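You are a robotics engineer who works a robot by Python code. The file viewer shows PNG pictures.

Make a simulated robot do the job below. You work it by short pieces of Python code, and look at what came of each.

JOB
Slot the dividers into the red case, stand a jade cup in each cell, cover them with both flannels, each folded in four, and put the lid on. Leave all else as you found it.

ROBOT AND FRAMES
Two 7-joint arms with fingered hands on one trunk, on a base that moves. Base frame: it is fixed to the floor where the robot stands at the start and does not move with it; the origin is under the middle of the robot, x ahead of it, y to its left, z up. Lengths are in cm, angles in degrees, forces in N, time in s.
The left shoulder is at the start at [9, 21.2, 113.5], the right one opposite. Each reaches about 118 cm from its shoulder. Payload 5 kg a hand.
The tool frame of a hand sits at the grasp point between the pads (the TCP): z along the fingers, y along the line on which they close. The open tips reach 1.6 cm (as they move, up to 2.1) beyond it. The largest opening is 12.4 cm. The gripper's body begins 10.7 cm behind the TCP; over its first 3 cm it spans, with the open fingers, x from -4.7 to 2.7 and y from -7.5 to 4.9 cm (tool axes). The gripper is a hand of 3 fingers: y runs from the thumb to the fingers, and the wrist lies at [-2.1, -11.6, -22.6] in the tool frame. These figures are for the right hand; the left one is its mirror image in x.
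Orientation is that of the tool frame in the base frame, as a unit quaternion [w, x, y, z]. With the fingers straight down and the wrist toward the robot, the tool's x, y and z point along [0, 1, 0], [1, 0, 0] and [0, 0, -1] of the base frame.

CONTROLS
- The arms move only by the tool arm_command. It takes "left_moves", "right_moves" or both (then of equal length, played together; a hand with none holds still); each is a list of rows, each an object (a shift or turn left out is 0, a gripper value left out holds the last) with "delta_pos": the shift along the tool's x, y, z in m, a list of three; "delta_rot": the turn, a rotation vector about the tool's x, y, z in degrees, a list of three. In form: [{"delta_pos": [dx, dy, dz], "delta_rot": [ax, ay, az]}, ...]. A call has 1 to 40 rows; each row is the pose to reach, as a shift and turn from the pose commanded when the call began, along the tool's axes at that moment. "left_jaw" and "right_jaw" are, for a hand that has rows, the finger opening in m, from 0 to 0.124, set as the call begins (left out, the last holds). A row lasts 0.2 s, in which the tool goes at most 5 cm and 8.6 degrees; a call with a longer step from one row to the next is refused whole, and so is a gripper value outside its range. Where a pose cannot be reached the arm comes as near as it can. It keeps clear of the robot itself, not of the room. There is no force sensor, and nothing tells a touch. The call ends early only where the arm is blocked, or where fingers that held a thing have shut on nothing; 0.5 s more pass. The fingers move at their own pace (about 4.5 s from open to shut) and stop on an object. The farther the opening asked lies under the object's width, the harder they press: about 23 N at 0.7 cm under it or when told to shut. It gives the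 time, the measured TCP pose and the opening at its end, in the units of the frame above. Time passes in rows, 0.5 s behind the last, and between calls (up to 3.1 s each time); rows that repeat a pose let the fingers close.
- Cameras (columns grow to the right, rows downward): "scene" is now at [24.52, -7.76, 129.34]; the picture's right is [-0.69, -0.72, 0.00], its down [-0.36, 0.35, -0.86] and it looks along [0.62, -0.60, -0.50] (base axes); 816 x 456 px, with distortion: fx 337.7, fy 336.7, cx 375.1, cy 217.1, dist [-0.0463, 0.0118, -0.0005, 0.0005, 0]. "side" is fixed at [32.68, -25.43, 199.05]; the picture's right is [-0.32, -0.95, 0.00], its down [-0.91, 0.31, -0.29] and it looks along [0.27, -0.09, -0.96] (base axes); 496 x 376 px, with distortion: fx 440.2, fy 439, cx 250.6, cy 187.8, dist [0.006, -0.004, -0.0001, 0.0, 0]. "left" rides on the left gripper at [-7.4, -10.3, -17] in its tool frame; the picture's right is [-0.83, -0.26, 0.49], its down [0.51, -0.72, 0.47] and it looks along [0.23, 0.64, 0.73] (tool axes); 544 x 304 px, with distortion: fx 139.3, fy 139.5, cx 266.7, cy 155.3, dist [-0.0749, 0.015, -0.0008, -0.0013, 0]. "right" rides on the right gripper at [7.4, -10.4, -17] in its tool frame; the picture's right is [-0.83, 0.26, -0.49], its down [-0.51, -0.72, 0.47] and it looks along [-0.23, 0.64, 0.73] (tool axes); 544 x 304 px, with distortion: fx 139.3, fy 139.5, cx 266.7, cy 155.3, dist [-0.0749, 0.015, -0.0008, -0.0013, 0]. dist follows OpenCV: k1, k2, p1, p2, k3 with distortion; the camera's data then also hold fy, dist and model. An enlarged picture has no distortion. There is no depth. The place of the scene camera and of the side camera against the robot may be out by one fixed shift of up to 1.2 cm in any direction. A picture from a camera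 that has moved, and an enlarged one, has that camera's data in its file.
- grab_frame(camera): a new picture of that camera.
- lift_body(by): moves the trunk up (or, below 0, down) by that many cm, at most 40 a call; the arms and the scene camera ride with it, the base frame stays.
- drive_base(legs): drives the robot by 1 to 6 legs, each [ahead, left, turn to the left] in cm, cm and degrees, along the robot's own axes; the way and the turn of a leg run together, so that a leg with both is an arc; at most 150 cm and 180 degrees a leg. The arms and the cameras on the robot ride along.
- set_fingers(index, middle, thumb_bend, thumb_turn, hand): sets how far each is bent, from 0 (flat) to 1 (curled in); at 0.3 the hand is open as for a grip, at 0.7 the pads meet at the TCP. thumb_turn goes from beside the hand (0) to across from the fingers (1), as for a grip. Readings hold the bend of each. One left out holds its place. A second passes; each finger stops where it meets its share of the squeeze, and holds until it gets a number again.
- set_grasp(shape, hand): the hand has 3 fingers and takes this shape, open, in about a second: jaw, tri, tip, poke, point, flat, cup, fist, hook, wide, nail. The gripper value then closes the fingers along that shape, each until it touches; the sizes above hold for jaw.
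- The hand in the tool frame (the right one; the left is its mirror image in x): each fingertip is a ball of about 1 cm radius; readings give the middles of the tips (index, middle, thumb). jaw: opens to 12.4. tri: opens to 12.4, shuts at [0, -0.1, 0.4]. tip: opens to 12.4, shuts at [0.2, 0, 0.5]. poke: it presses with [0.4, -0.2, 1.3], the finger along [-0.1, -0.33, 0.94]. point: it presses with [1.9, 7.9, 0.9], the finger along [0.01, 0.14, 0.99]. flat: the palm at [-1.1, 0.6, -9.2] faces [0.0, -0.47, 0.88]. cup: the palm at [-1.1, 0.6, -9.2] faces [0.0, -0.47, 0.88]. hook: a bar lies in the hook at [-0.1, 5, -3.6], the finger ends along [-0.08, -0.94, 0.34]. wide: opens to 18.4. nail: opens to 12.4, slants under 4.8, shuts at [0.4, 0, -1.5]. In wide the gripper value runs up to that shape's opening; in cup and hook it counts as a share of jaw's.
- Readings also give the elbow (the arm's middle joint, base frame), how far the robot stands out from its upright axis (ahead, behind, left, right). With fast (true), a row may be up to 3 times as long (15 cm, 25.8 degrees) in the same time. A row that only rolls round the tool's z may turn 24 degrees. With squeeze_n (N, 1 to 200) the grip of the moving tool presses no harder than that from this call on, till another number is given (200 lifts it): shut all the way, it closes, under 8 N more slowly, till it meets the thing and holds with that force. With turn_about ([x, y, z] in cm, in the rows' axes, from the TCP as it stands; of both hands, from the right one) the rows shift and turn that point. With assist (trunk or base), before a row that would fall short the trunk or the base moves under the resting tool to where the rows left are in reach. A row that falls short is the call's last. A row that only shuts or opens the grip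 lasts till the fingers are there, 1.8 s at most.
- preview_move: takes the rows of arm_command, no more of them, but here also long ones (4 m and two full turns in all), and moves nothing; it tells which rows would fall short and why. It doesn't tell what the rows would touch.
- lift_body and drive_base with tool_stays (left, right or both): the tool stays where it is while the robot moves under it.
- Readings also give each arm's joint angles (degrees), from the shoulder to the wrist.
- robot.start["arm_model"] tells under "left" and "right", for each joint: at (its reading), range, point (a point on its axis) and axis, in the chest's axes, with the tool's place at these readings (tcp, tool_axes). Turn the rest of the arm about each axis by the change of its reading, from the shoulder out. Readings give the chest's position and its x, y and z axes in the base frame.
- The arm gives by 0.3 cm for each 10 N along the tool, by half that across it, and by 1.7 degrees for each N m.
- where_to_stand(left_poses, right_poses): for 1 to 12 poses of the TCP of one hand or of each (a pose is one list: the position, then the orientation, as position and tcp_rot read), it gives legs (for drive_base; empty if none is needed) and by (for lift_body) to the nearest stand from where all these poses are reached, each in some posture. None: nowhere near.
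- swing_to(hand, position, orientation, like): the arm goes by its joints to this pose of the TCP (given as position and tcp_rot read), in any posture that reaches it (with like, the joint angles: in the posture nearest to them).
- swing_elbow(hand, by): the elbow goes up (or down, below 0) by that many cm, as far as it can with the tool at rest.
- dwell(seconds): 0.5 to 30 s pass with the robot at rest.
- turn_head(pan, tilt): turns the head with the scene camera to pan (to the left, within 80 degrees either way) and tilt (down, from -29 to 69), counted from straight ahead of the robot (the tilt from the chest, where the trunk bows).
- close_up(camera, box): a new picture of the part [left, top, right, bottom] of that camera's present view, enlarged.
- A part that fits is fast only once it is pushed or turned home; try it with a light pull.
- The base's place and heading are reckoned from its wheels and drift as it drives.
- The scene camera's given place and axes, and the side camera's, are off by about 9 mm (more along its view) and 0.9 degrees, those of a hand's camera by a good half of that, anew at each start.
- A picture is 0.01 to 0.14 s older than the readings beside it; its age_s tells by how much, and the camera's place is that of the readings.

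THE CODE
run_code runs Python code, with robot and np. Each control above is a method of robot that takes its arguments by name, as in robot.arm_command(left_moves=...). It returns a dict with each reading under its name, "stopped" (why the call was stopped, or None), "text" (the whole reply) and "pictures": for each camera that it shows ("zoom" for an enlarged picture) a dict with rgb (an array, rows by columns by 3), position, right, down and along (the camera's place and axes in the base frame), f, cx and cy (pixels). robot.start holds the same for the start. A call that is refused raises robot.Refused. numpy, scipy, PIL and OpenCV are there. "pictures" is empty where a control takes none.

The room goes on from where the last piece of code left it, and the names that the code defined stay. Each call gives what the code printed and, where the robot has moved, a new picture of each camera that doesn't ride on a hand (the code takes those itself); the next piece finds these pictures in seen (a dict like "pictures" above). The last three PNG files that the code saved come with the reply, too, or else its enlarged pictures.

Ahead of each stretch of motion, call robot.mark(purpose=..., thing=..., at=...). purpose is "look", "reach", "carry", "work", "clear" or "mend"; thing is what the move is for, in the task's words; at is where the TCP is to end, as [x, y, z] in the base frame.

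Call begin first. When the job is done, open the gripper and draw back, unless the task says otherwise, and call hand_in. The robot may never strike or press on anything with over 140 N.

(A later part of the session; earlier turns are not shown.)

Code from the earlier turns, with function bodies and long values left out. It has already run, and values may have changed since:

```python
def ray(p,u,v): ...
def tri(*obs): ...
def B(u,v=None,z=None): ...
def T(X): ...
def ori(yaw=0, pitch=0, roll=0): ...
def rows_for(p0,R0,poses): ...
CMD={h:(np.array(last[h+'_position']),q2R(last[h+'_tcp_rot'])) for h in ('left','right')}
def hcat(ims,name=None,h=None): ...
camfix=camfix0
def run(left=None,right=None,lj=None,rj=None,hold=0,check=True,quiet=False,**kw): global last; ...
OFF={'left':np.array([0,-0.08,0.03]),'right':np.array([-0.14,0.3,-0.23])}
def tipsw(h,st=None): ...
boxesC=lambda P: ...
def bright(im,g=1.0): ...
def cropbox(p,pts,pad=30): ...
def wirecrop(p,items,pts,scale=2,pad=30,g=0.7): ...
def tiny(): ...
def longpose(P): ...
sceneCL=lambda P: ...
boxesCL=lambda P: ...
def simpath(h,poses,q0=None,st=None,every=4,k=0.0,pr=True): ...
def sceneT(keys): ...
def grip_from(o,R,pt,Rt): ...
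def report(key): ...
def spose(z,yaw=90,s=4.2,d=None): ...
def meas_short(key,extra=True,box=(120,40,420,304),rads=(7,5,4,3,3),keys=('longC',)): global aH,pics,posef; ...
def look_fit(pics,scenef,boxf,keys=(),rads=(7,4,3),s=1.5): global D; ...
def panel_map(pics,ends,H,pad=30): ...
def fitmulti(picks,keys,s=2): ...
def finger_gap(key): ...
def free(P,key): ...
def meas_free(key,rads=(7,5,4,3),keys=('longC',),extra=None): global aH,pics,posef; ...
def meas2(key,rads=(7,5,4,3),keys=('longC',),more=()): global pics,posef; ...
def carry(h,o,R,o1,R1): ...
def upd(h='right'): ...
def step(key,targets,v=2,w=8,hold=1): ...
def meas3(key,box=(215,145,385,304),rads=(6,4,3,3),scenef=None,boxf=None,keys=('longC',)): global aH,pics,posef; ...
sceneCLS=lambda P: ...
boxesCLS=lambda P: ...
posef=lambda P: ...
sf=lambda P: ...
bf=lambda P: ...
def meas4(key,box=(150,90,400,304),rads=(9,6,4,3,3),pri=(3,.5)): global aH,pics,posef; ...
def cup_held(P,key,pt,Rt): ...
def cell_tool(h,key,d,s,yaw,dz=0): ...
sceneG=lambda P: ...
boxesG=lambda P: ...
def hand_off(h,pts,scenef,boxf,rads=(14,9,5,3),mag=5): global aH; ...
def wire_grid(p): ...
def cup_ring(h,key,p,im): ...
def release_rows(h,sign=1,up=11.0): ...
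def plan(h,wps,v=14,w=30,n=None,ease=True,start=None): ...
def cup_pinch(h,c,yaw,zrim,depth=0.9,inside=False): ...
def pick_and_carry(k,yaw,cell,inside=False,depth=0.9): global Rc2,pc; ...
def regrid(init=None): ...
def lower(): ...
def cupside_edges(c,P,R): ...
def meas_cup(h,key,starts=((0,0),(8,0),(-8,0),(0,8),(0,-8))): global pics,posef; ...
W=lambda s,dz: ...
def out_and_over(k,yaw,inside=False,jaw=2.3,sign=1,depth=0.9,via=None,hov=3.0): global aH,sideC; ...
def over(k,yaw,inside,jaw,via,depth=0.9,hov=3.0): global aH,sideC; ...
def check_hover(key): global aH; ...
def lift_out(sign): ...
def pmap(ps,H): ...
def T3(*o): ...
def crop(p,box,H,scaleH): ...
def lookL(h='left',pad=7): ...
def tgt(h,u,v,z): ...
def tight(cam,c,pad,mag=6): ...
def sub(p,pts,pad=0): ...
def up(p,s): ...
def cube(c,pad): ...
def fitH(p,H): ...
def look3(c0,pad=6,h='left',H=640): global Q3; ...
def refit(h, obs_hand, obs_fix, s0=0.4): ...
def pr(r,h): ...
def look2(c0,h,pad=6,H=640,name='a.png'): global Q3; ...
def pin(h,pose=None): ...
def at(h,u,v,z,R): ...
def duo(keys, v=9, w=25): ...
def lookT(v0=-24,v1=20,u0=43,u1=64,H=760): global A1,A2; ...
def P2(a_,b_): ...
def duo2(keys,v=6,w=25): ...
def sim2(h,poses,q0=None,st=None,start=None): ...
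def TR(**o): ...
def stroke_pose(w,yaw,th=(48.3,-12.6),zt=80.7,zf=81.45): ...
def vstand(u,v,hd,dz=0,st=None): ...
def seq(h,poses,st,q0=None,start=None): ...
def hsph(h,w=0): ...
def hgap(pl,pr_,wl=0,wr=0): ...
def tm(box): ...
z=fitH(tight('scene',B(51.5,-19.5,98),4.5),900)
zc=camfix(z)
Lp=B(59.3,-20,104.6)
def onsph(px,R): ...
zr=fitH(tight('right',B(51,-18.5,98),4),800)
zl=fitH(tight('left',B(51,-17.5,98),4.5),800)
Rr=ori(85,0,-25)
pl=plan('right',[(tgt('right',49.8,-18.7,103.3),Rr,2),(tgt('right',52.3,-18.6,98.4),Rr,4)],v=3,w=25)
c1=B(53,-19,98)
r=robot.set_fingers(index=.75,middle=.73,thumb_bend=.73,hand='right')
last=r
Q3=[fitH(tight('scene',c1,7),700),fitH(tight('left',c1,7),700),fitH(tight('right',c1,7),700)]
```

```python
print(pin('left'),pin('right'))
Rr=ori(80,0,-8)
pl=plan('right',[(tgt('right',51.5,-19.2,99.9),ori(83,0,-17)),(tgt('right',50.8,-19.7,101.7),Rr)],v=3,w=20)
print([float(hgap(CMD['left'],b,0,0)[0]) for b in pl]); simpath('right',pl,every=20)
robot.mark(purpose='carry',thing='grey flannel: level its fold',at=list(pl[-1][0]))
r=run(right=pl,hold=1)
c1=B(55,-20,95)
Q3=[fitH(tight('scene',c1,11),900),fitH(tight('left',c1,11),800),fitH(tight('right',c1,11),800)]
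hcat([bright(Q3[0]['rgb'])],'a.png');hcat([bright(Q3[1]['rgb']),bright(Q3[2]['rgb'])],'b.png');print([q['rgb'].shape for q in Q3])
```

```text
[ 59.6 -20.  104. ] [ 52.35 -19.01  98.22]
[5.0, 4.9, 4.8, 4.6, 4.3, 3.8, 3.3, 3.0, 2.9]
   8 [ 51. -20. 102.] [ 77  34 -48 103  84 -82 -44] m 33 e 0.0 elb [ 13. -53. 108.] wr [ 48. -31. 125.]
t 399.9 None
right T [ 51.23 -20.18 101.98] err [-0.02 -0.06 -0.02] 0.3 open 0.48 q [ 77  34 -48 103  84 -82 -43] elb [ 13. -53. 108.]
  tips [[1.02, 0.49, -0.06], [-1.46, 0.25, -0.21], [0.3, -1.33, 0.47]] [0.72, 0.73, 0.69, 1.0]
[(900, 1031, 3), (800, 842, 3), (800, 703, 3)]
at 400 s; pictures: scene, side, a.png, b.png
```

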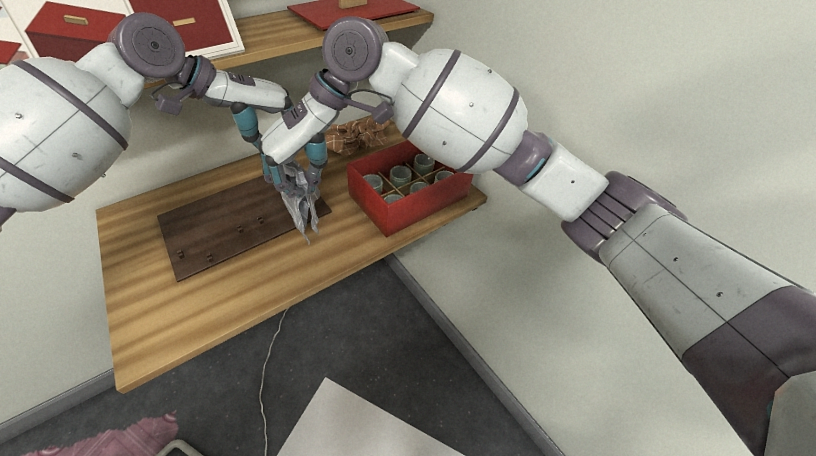

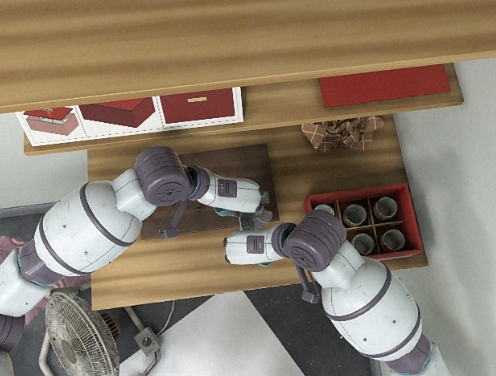

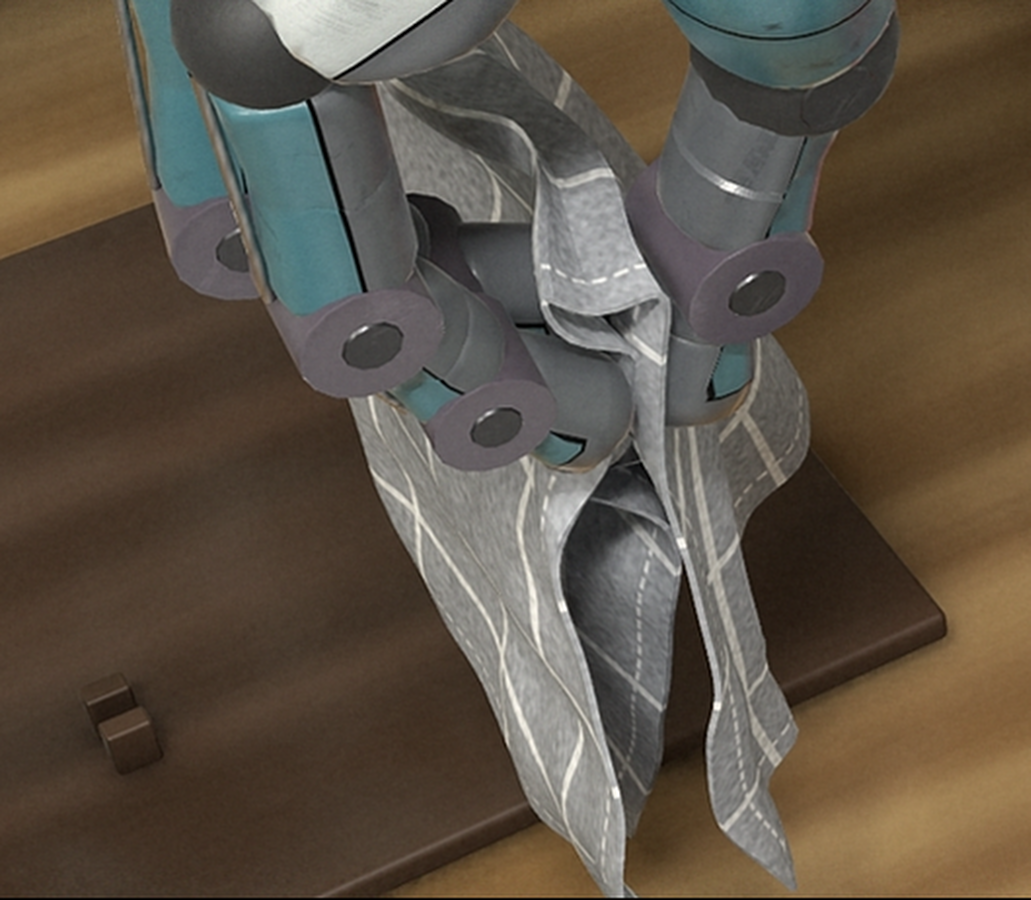

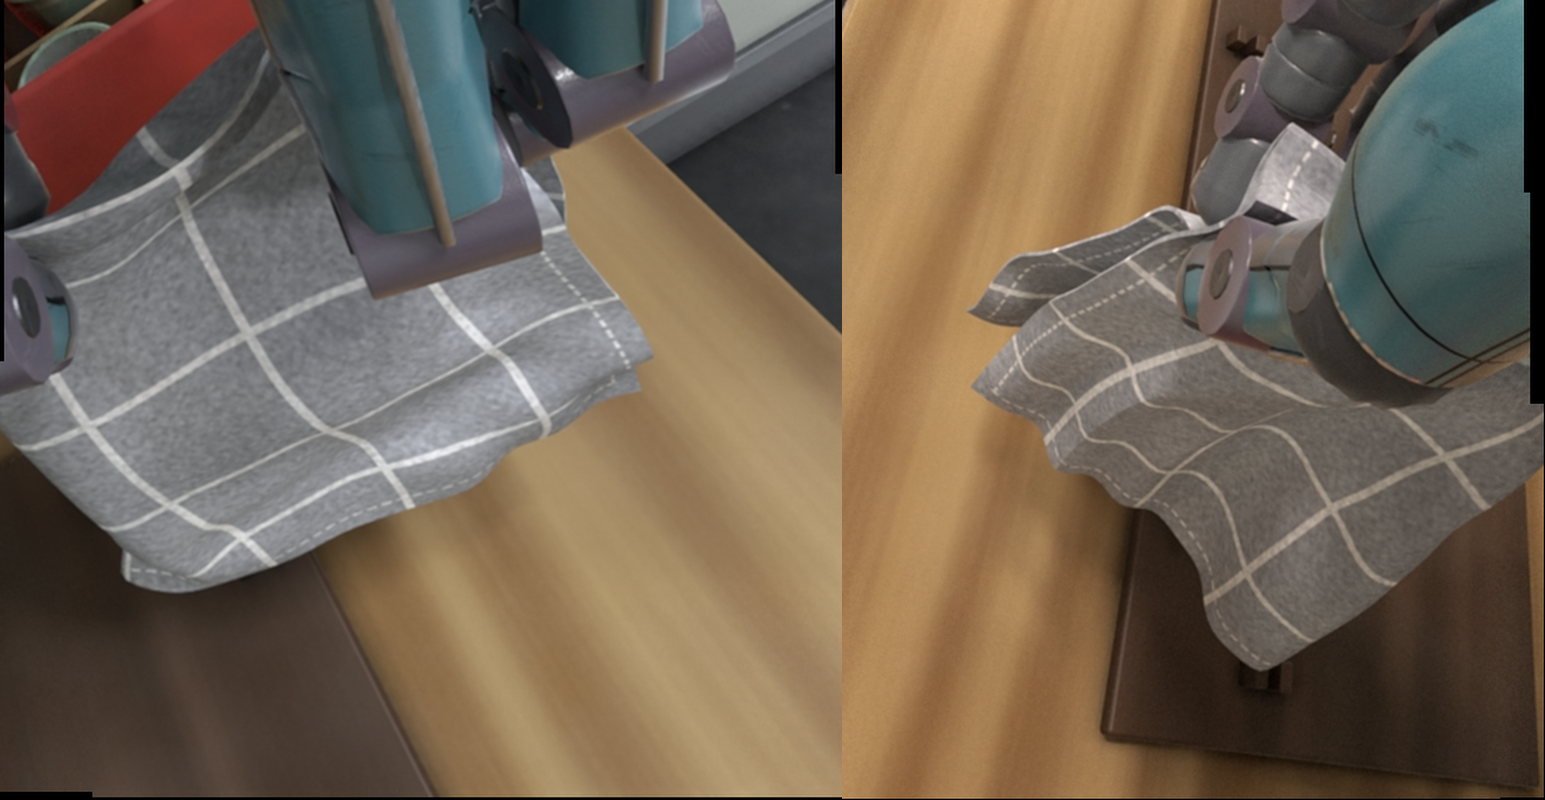

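```python
z=fitH(tight('scene',B(52,-20,97),4),900); z1=fitH(tight('scene',B(52,-20.5,89),5),900)
def br2(a,g=0.6): return (255*(a/255.)**g).astype(np.uint8)
hcat([br2(z['rgb'])],'a.png'); hcat([br2(z1['rgb'])],'b.png')
z2=fitH(tight('side',B(57,-24,95),8),800); hcat([br2(z2['rgb'])],'c.png')
ox=842
print('top corner',TR(s=(796,888),r=(973-ox,386)),'top far',TR(s=(808,440),r=(1262-ox,668)))
print('bot corner',TR(l=(638,388),r=(970-ox,314)),'bot wave',TR(l=(653,353),r=(1013-ox,257)))
```

```text
top corner (array([ 50.4, -21.6,  88.2]), [0.07, 0.07]) top far (array([ 62.8, -27.5,  87. ]), [0.45, 0.45])
bot corner (array([ 50.1, -18.9,  86.3]), [0.21, 0.21]) bot wave (array([ 49.7, -18.1,  90.1]), [0.1, 0.1])
at 400 s; pictures: a.png, b.png, c.png
```

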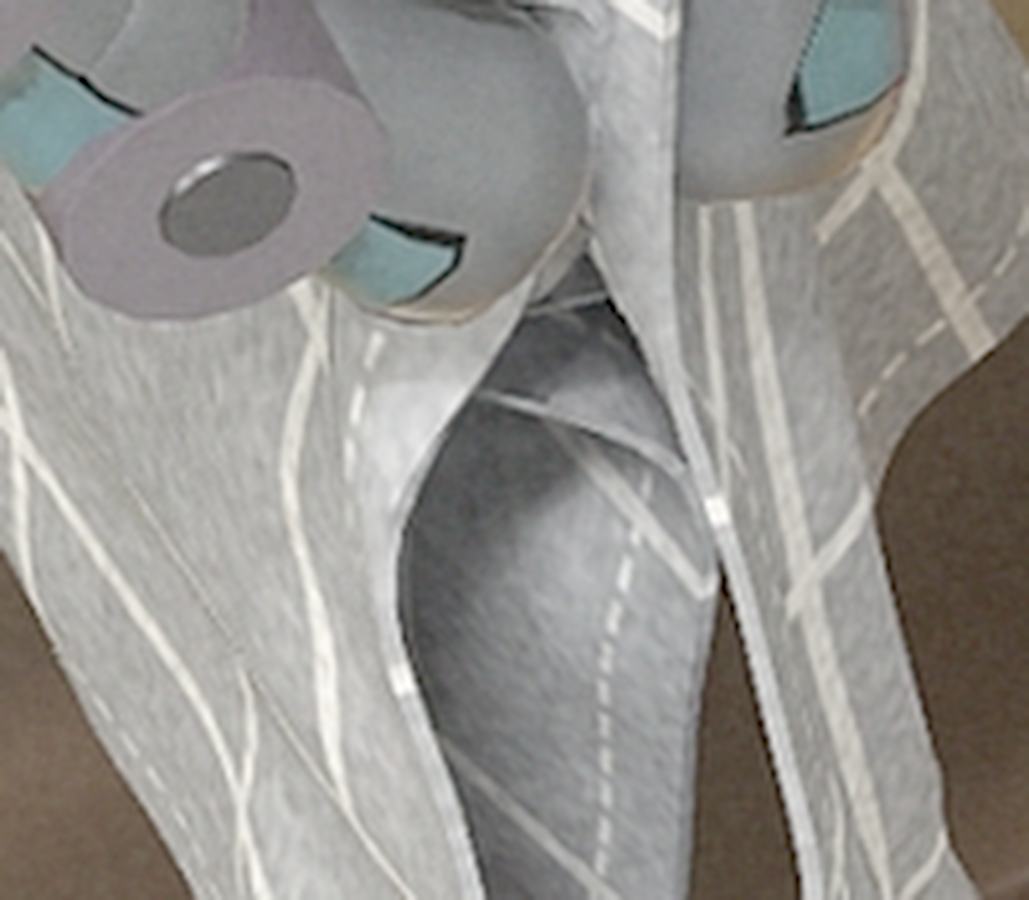

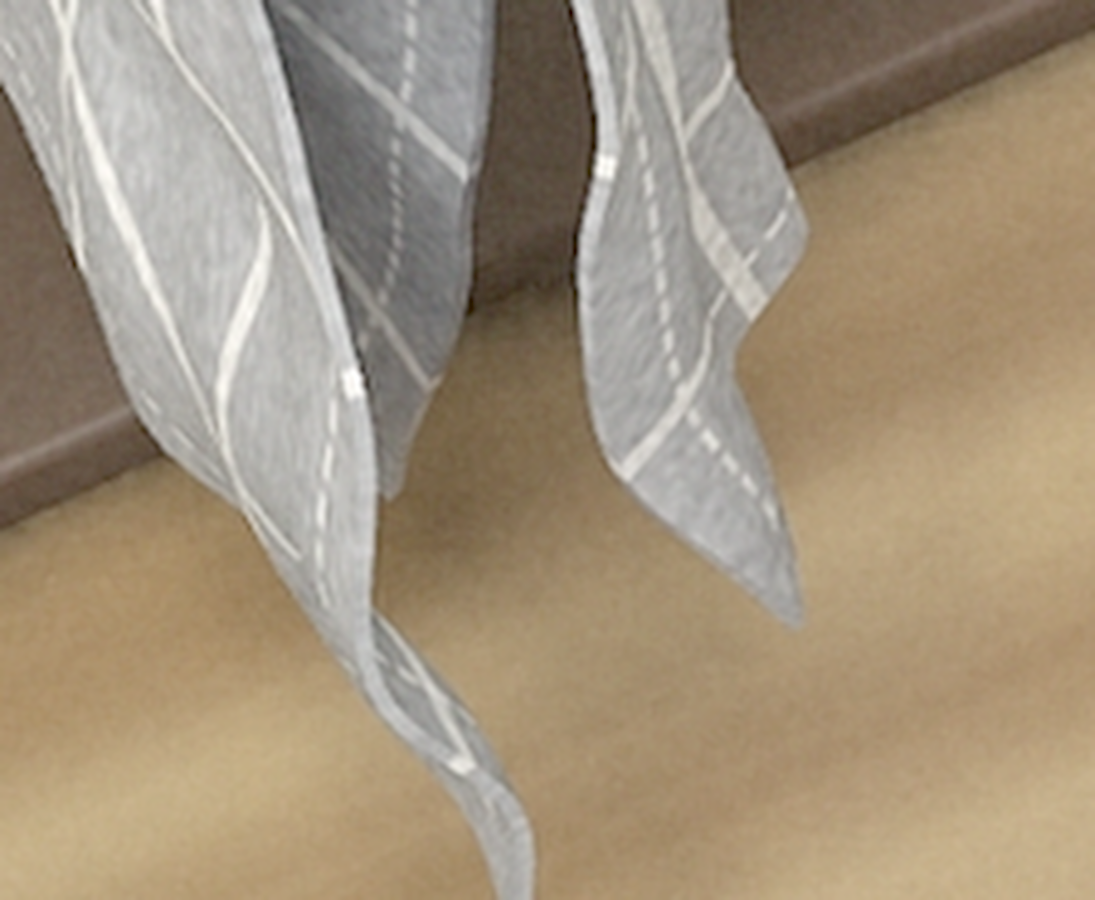

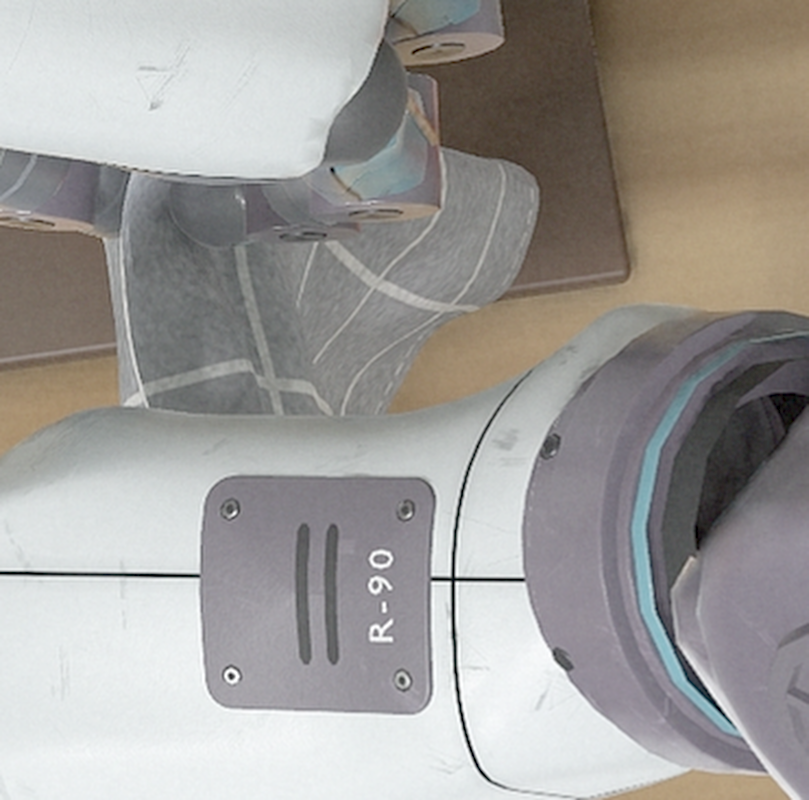

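```python
p0,R0=CMD['right']
wps=[(tgt('right',47.0,-19.4,103.2),ori(75,3,-18),3),(tgt('right',43.5,-19.0,102.5),ori(35,35,-15)),(tgt('right',44.0,-18.8,99.0),ori(0,80))]
pl=plan('right',wps,v=6,w=36)
print(len(pl),min(hgap(CMD['left'],b,0,5) for b in pl)); o=simpath('right',pl,every=4)
q,_=sim2('right',[(tgt('right',51.5,-19,99.5),ori(0,80))],q0=o[-1][0],start=pl[-1])
seq('right',[(B(51.5,-19,104),ori(0,50)),(B(52,-40,109),ori(-5,35)),(B(52,-58,109),ori(-15,30)),(B(52,-58,104),ori(-15,25)),(B(52,-42,89),ori(-10,5))],last,q0=q)
print(robot.preview_move(right_moves=rows_for(*CMD['right'],pl))['text'])
```

```text
24 (np.float64(3.1), (2, 2))
   3 [ 50. -20. 103.] [ 75  37 -46 109  82 -79 -41] m 35 e 0.0 elb [ 11. -54. 107.] wr [ 45. -31. 125.]
   7 [ 48. -20. 103.] [ 72  40 -45 116  77 -74 -37] m 28 e 0.0 elb [  8. -56. 107.] wr [ 40. -31. 125.]
   11 [ 45. -20. 103.] [ 56  45 -37 129  59 -57 -16] m 15 e 0.0 elb [ -1. -57. 102.] wr [ 30. -32. 120.]
   15 [ 44. -19. 103.] [ 35  39 -26 136  28 -46   6] m 8 e 0.0 elb [-10. -50.  93.] wr [ 23. -29. 113.]
   19 [ 44. -19. 101.] [ 14  21 -18 132   5 -15   6] m 12 e 0.0 elb [-21. -34.  84.] wr [ 19. -25. 101.]
   23 [ 44. -19.  99.] [  7   6 -14 123  -1  10   3] m 21 e 0.0 elb [-23. -21.  82.] wr [ 20. -21.  92.]
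right [ 52. -19. 100.] q [ 16   4 -15 115  -1   8   3] minm 22 e 0.0 0 elb [-15. -21.  81.] fa [ -1. -21.  83.] wr [ 28. -22.  92.]
right [ 51. -19. 104.] q [ 26   4 -16 131   1 -46   4] minm 13 e 0.0 0 elb [ -8. -23.  82.] fa [  5. -23.  89.] wr [ 27. -21. 110.]
right [ 52. -40. 109.] q [ 41  19  -1 126  23 -70   5] minm 13 e 0.0 0 elb [ -0. -40.  88.] fa [ 11. -41.  97.] wr [ 29. -40. 121.]
right [ 52. -58. 109.] q [ 46  27   8 113  28 -71   3] minm 19 e 0.0 0 elb [ -0. -46.  92.] fa [ 11. -51. 101.] wr [ 31. -55. 123.]
right [ 52. -58. 104.] q [ 44  27   7 110  28 -71   2] minm 32 e 0.0 0 elb [ -1. -46.  91.] fa [ 11. -50.  99.] wr [ 32. -55. 120.]
right [ 52. -42.  89.] q [ 42  19  -7 109  19 -83   7] minm 32 e 0.0 0 elb [  0. -39.  88.] fa [ 14. -41.  93.] wr [ 38. -42. 110.]
every row is in reach
right fingertips at the last pose, as now bent (base frame): [[39.7, -27.1, 99.8], [39.0, -29.5, 99.6], [39.7, -27.8, 97.9]]
at 400 s; pictures: scene, side
```

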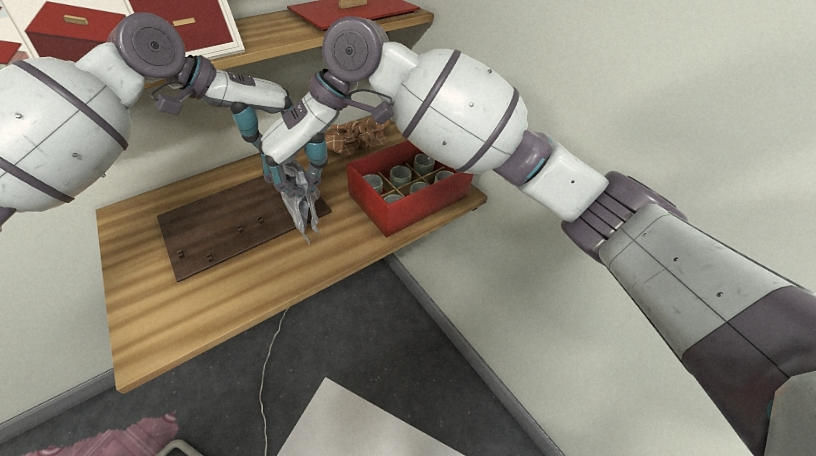

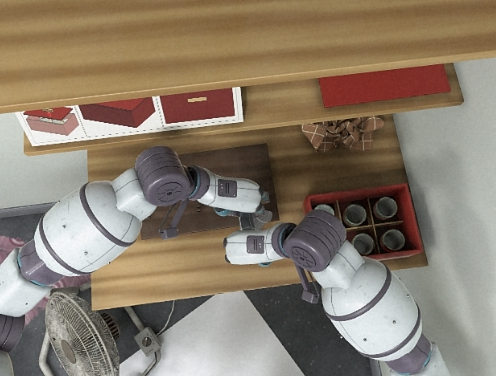

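```python
print(last['t'])
robot.mark(purpose='mend',thing='grey flannel: regrip the fold with the thumb under both layers',at=list(tgt('right',45,-18.8,99)))
wps=[(tgt('right',47.0,-19.4,103.2),ori(75,3,-18),3.5),(tgt('right',43.8,-19.0,102.5),ori(35,35,-15)),(tgt('right',45.0,-18.8,99.0),ori(0,78))]
pl=[CMD['right']]*2+plan('right',wps,v=6,w=36)
r=run(right=pl,rj=4.5)
c1=B(54,-19,94)
Q3=[fitH(tight('scene',c1,11),900),fitH(tight('left',c1,11),800),fitH(tight('right',c1,11),1000)]
hcat([br2(Q3[0]['rgb'],.8)],'a.png');hcat([br2(Q3[2]['rgb'],.8)],'b.png');print([q['rgb'].shape for q in Q3])
```

```text
399.9
t 406.4 None
right T [ 45.4  -19.32  99.28] err [-0.05 -0.1  -0.02] 0.2 open 4.37 q [  8   6 -14 123   0   7   3] elb [-22. -21.  82.]
  tips [[0.88, 3.23, 0.46], [-1.66, 3.3, 0.49], [0.06, -3.42, 0.25]] [0.55, 0.55, 0.56, 1.0]
[(900, 1055, 3), (800, 869, 3), (1000, 789, 3)]
at 407 s; pictures: scene, side, a.png, b.png
```

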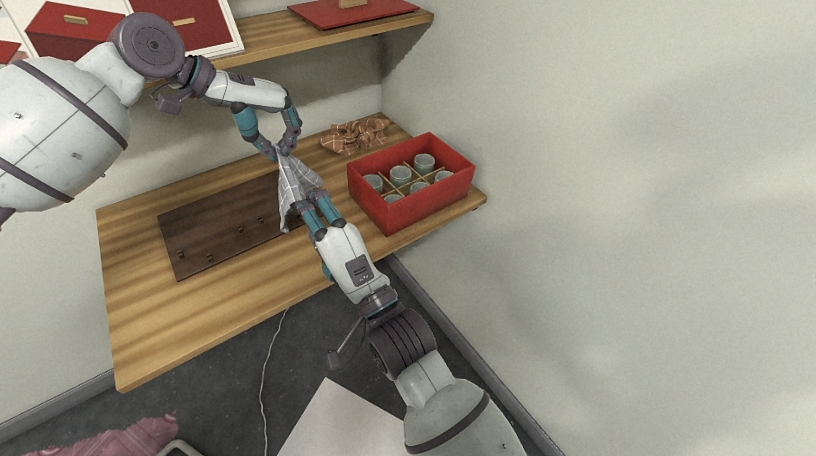

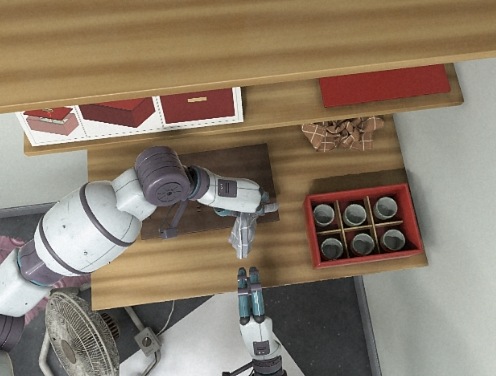

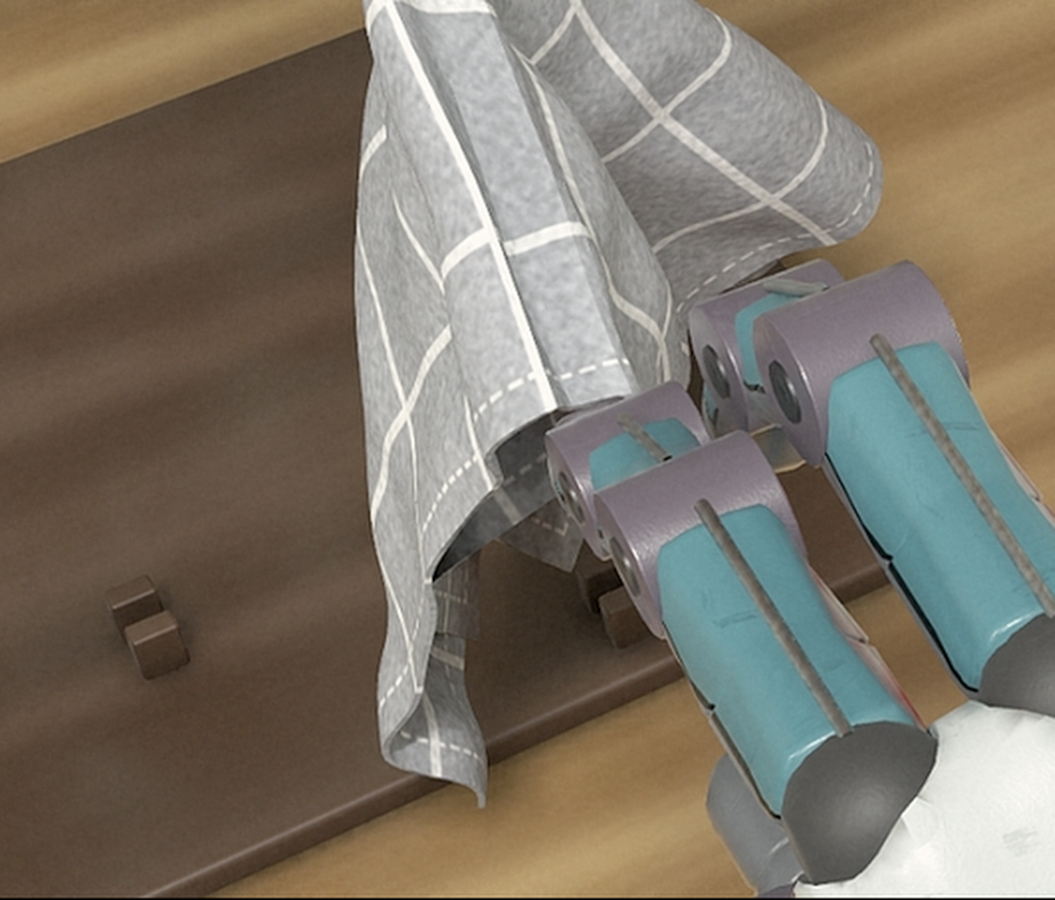

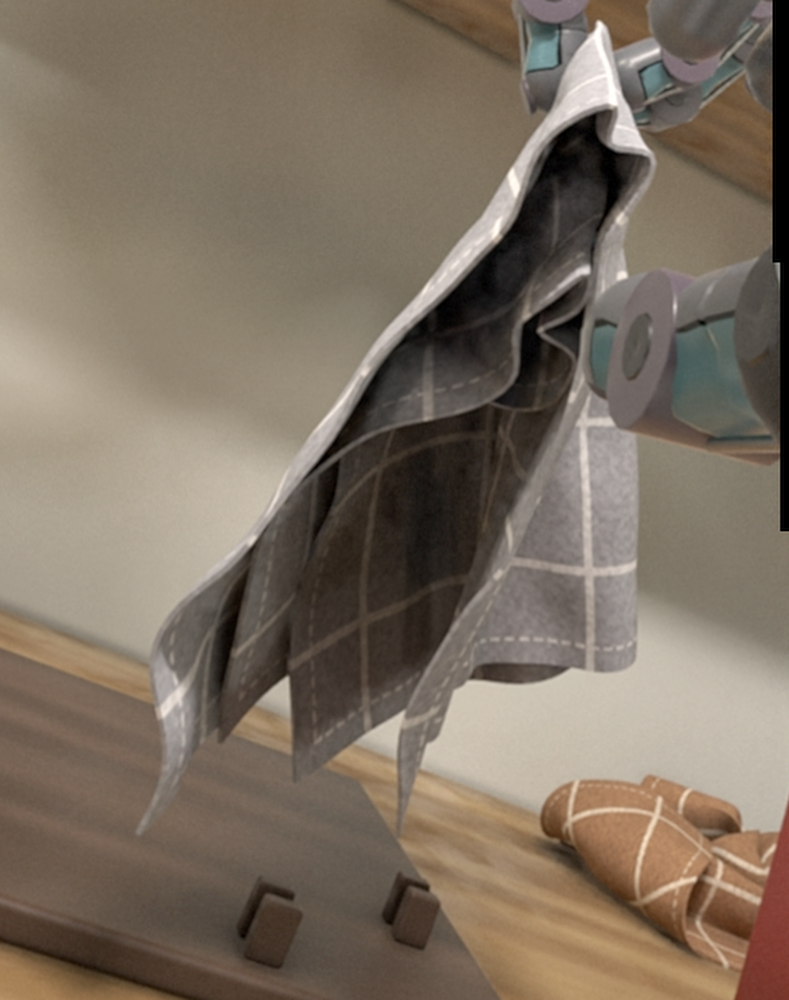

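```python
print(last['t'])
c2=B(52,-19,97)
Q3=[fitH(tight('scene',c2,5),800),fitH(tight('side',c2,6),800),fitH(tight('right',c2,5.5),1000)]
hcat([br2(Q3[0]['rgb'],.7)],'a.png');hcat([br2(Q3[2]['rgb'],.55)],'b.png');print([q['rgb'].shape for q in Q3]); print(T(camfix(Q3[2])['position']),Q3[2]['f'])
```

```text
406.4
[(800, 924, 3), (800, 797, 3), (1000, 809, 3)]
[ 25.45 -10.96  92.04] 2569.585987261147
at 407 s; pictures: a.png, b.png
```

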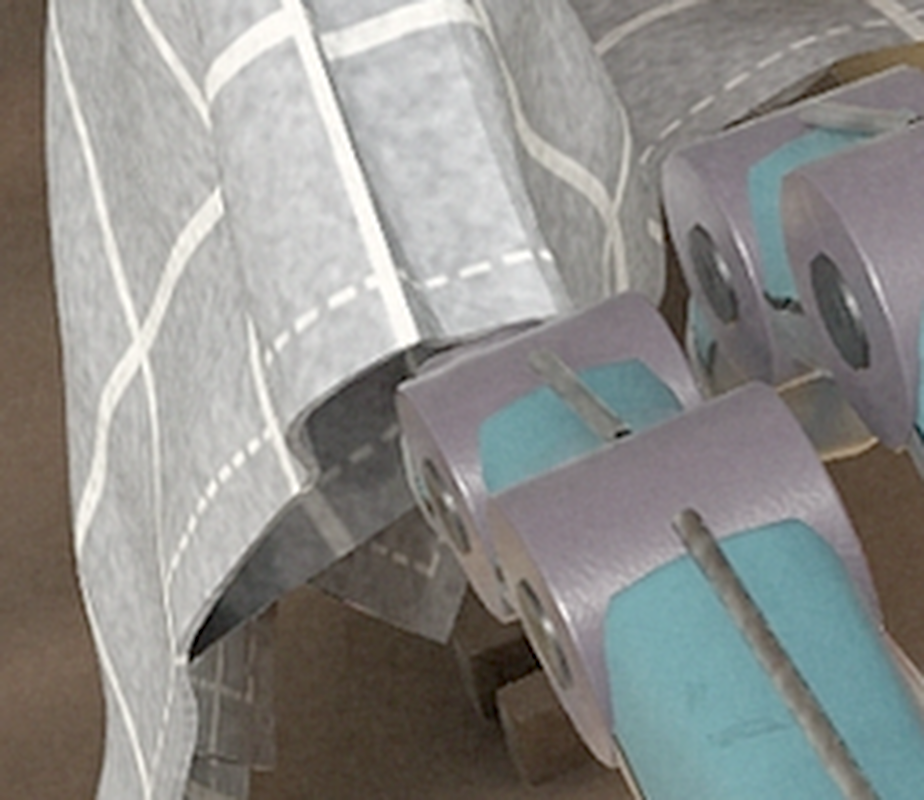

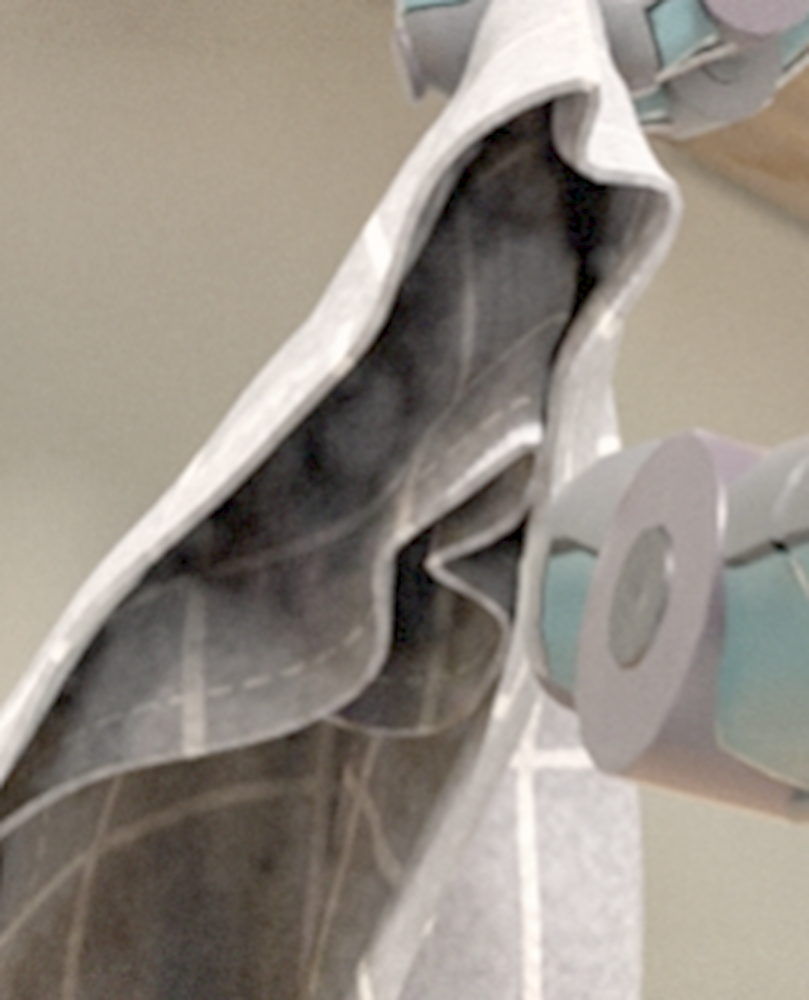

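```python
print('m1',TR(s=(345,552),r=(195,755)),'outer mid',TR(s=(412,342),r=(594,85)),'outer L4',TR(s=(303,487),r=(345,362)),'outer L3',TR(s=(182,660),r=(58,648)))
Zs=Q3
Q3=[fitH(tight('scene',c1,11),900),fitH(tight('left',c1,11),800),fitH(tight('right',c1,11),1000)]
print('inner top corner',TR(s=(573,570),r=(297,778)),'inner bot corner',TR(s=(478,638),r=(220,742)),'outer bot corner',TR(s=(482,805),r=(138,835)))
zz=fitH(tight('right',B(58,-20,90),7.5),1000); hcat([br2(zz['rgb'],.55)],'a.png')
```

```text
m1 (array([ 54.6, -18.4,  93.5]), [0.2, 0.2]) outer mid (array([ 49.6, -18.1, 100.5]), [0.14, 0.14]) outer L4 (array([ 51.8, -17.4,  97.3]), [0.15, 0.15]) outer L3 (array([ 53.8, -16.4,  93.9]), [0.14, 0.14])
inner top corner (array([ 60.8, -20.8,  85.4]), [0.18, 0.18]) inner bot corner (array([ 59.8, -18.4,  85.6]), [0.2, 0.2]) outer bot corner (array([ 57.1, -17.1,  84.2]), [0.21, 0.21])
at 407 s; pictures: a.png
```

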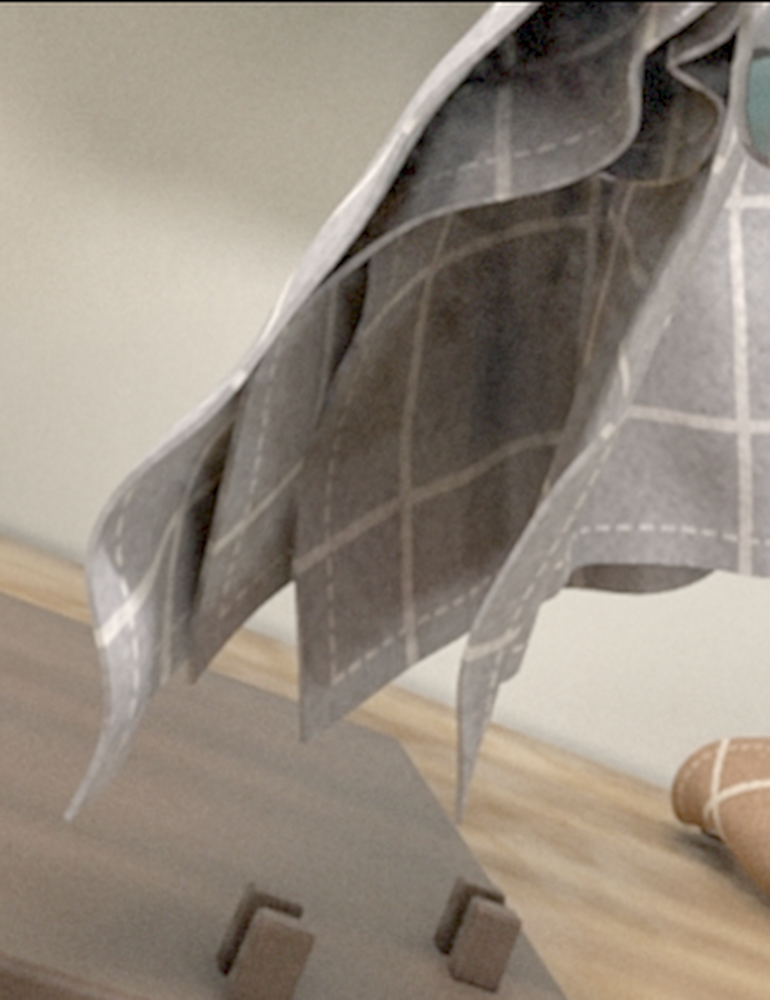

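```python
zr=camfix(Zs[2])
def alongray(p,px,us):
    o,w=ray(p,*px); o,w=T(o),T(w); return [(o+w*(u-o[0])/w[0]).round(1) for u in us]
for nm,px in [('m2',(400,540)),('crest',(538,440)),('m3',(435,565)),('bulge',(505,640)),('m4',(430,732)),('leftwall',(378,670)),('outerR',(500,705)),('outerR2',(608,325))]:
    P_=alongray(zr,px,(51.5,53,54.5,56)); print(nm,P_,[round(float(np.linalg.norm(x-[59.3,-20,104.6])),1) for x in P_])
X,e=tri((zr,400,540),(zc,507,572)); print('m2 with older scene view',T(X),e)
X,e=tri((zr,378,670),(zc,365,665)); print(T(X),e)
X,e=tri((zr,538,440),(zc,585,540)); print('crest',T(X),e)
X,e=tri((zr,608,325),(zc,562,500)); print('outer R4',T(X),e)
X,e=tri((zr,500,705),(zc,735,655)); print('outer R3',T(X),e)
print([T(x) for x in tipsw('right')])
```

```text
m2 [array([ 51.5, -18.8,  96. ]), array([ 53. , -19.3,  96.2]), array([ 54.5, -19.7,  96.4]), array([ 56. , -20.2,  96.7])] [11.7, 10.5, 9.5, 8.6]
crest [array([ 51.5, -19.8,  97.5]), array([ 53. , -20.3,  97.8]), array([ 54.5, -20.8,  98.1]), array([ 56. , -21.3,  98.4])] [10.5, 9.3, 8.1, 7.1]
m3 [array([ 51.5, -19.3,  95.9]), array([ 53. , -19.7,  96.1]), array([ 54.5, -20.2,  96.4]), array([ 56. , -20.7,  96.6])] [11.7, 10.6, 9.5, 8.7]
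bulge [array([ 51.5, -20.3,  95.6]), array([ 53. , -20.8,  95.8]), array([ 54.5, -21.3,  96. ]), array([ 56. , -21.9,  96.2])] [11.9, 10.9, 9.9, 9.2]
m4 [array([ 51.5, -19.9,  94.5]), array([ 53. , -20.4,  94.6]), array([ 54.5, -20.9,  94.8]), array([ 56. , -21.4,  94.9])] [12.8, 11.8, 10.9, 10.3]
leftwall [array([ 51.5, -19.1,  94.8]), array([ 53. , -19.6,  94.9]), array([ 54.5, -20.1,  95.1]), array([ 56. , -20.5,  95.3])] [12.6, 11.6, 10.6, 9.9]
outerR [array([ 51.5, -20.5,  95. ]), array([ 53. , -21. ,  95.2]), array([ 54.5, -21.6,  95.3]), array([ 56. , -22.1,  95.5])] [12.4, 11.4, 10.6, 9.9]
outerR2 [array([ 51.5, -20. ,  98.9]), array([ 53. , -20.5,  99.3]), array([ 54.5, -21. ,  99.7]), array([ 56. , -21.5, 100.1])] [9.7, 8.2, 6.9, 5.8]
m2 with older scene view [ 52.63 -19.31  96.15] [0.16, 0.16]
[ 53.23 -19.06  94.97] [0.59, 0.59]
crest [ 51.29 -19.69  97.45] [0.01, 0.01]
outer R4 [ 50.51 -19.5   98.64] [0.13, 0.13]
outer R3 [ 52.01 -20.75  95.05] [0.09, 0.09]
[array([ 46.08, -18.02, 102.04]), array([ 46.11, -20.56, 102.11]), array([ 44.49, -18.85,  95.58])]
at 407 s; pictures: none, as the robot has not moved
```

```python
robot.mark(purpose='mend',thing='grey flannel: thumb under both layers of the fold',at=list(tgt('right',54.2,-19.7,96.2)))
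r=robot.set_fingers(index=.17,middle=.17,thumb_bend=.62,hand='right'); last=r; pr(r,'right')
th=np.array(r['right_fingertips'][2])
def thp(u,v,z,R): return (B(u,v,z)-R@th-OFF['right'],R)
R9=ori(0,92)
pl=plan('right',[thp(49.5,-19.4,93.3,R9),thp(54.4,-19.7,93.6,R9)+(3.5,)],v=4,w=20)
o=simpath('right',pl,every=6)
p,R=pl[-1]; print('fingers at end',[T(p+OFF['right']+R@np.array(t)) for t in r['right_fingertips']])
r=run(right=pl)
def lookin(c=B(53,-19.5,97),pad=6.5):
    global Q3
    Q3=[fitH(tight('scene',c,pad),800),fitH(tight('left',c,pad),800),fitH(tight('right',c,pad),1000)]
    hcat([br2(Q3[0]['rgb'],.8),br2(Q3[1]['rgb'],.8)],'a.png');hcat([br2(Q3[2]['rgb'],.6)],'b.png');print([q['rgb'].shape for q in Q3])
lookin()
```

```text
407.8 [ 45.4  -19.3   99.28] 8.84 [0.28, 0.26, 0.5, 1.0] [[1.09, 7.89, -0.11], [-1.54, 8.11, 0.39], [0.15, -2.37, 0.31]]
   5 [ 48. -20.  96.] [ 12   5 -14 111   0  24   3] m 28 e 0.0 elb [-19. -21.  82.] wr [ 25. -22.  86.]
   11 [ 52. -20.  96.] [ 17   3 -14 103   0  32   3] m 26 e 0.0 elb [-14. -21.  81.] wr [ 30. -22.  84.]
   16 [ 54. -20.  96.] [ 20   3 -15 100   0  31   3] m 26 e 0.0 elb [-12. -21.  81.] wr [ 32. -22.  84.]
fingers at end [array([ 53.62, -18.76, 103.84]), array([ 54.11, -21.39, 104.08]), array([ 54.4, -19.7,  93.6])]
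t 411.5 None
right T [ 54.49 -20.39  96.24] err [ 0.04 -0.12 -0.02] 0.2 open 10.35 q [ 20   3 -14 100   0  31   3] elb [-12. -21.  81.]
  tips [[1.26, 9.31, -0.73], [-1.49, 9.91, -0.1], [0.14, -2.36, 0.19]] [0.17, 0.17, 0.62, 1.0]
[(800, 915, 3), (800, 898, 3), (1000, 995, 3)]
at 412 s; pictures: scene, side, a.png, b.png
```

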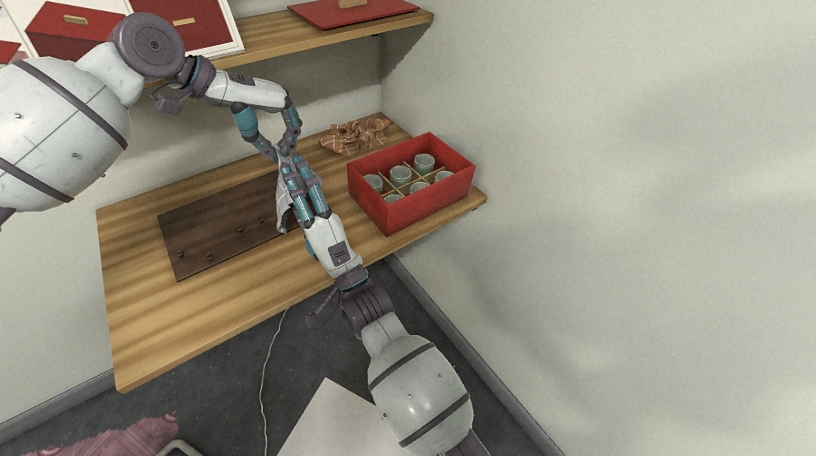

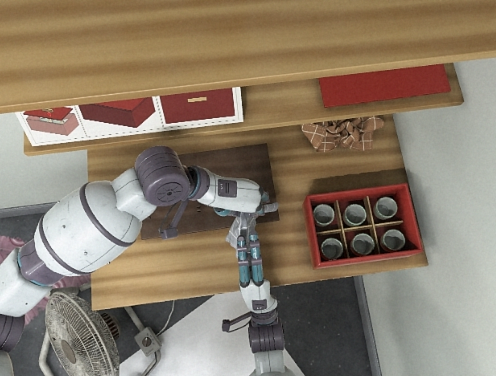

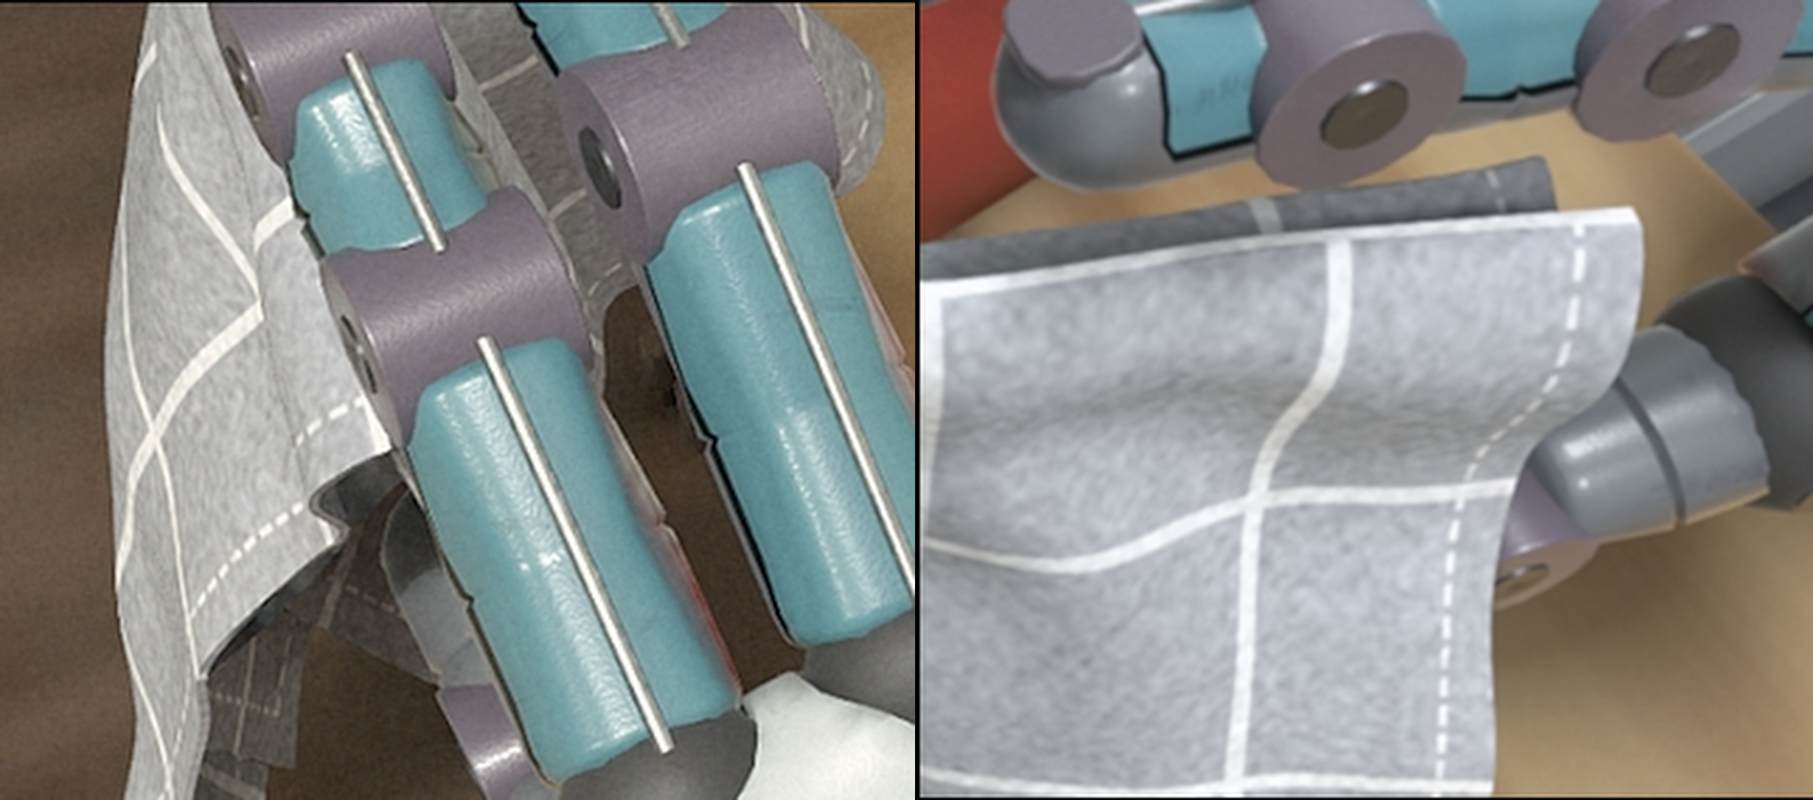

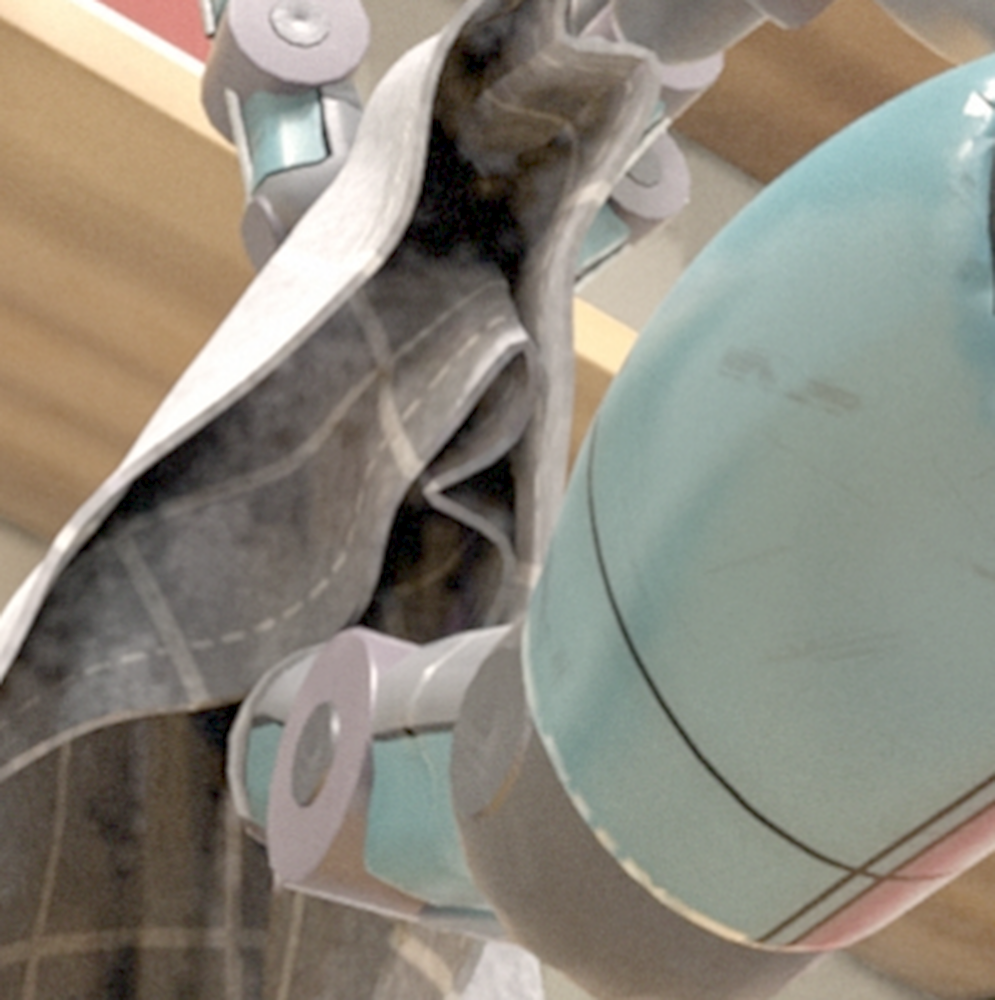

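```python
th=np.array(last['right_fingertips'][2])
pl=plan('right',[thp(54.8,-19.8,96.2,R9),thp(53.4,-19.6,98.0,R9),thp(52.2,-19.3,99.6,R9)],v=3,w=20)
r=run(right=pl)
lookin(B(53,-19.5,98),7.5)
```

```text
t 414.8 None
right T [ 52.33 -19.91 102.21] err [-0.04 -0.05 -0.04] 0.2 open 10.36 q [ 19   3 -14 110   0  23   3] elb [-13. -21.  81.]
  tips [[1.26, 9.31, -0.73], [-1.49, 9.91, -0.1], [0.14, -2.36, 0.19]] [0.17, 0.17, 0.62, 1.0]
[(800, 899, 3), (800, 912, 3), (1000, 827, 3)]
at 416 s; pictures: scene, side, a.png, b.png
```

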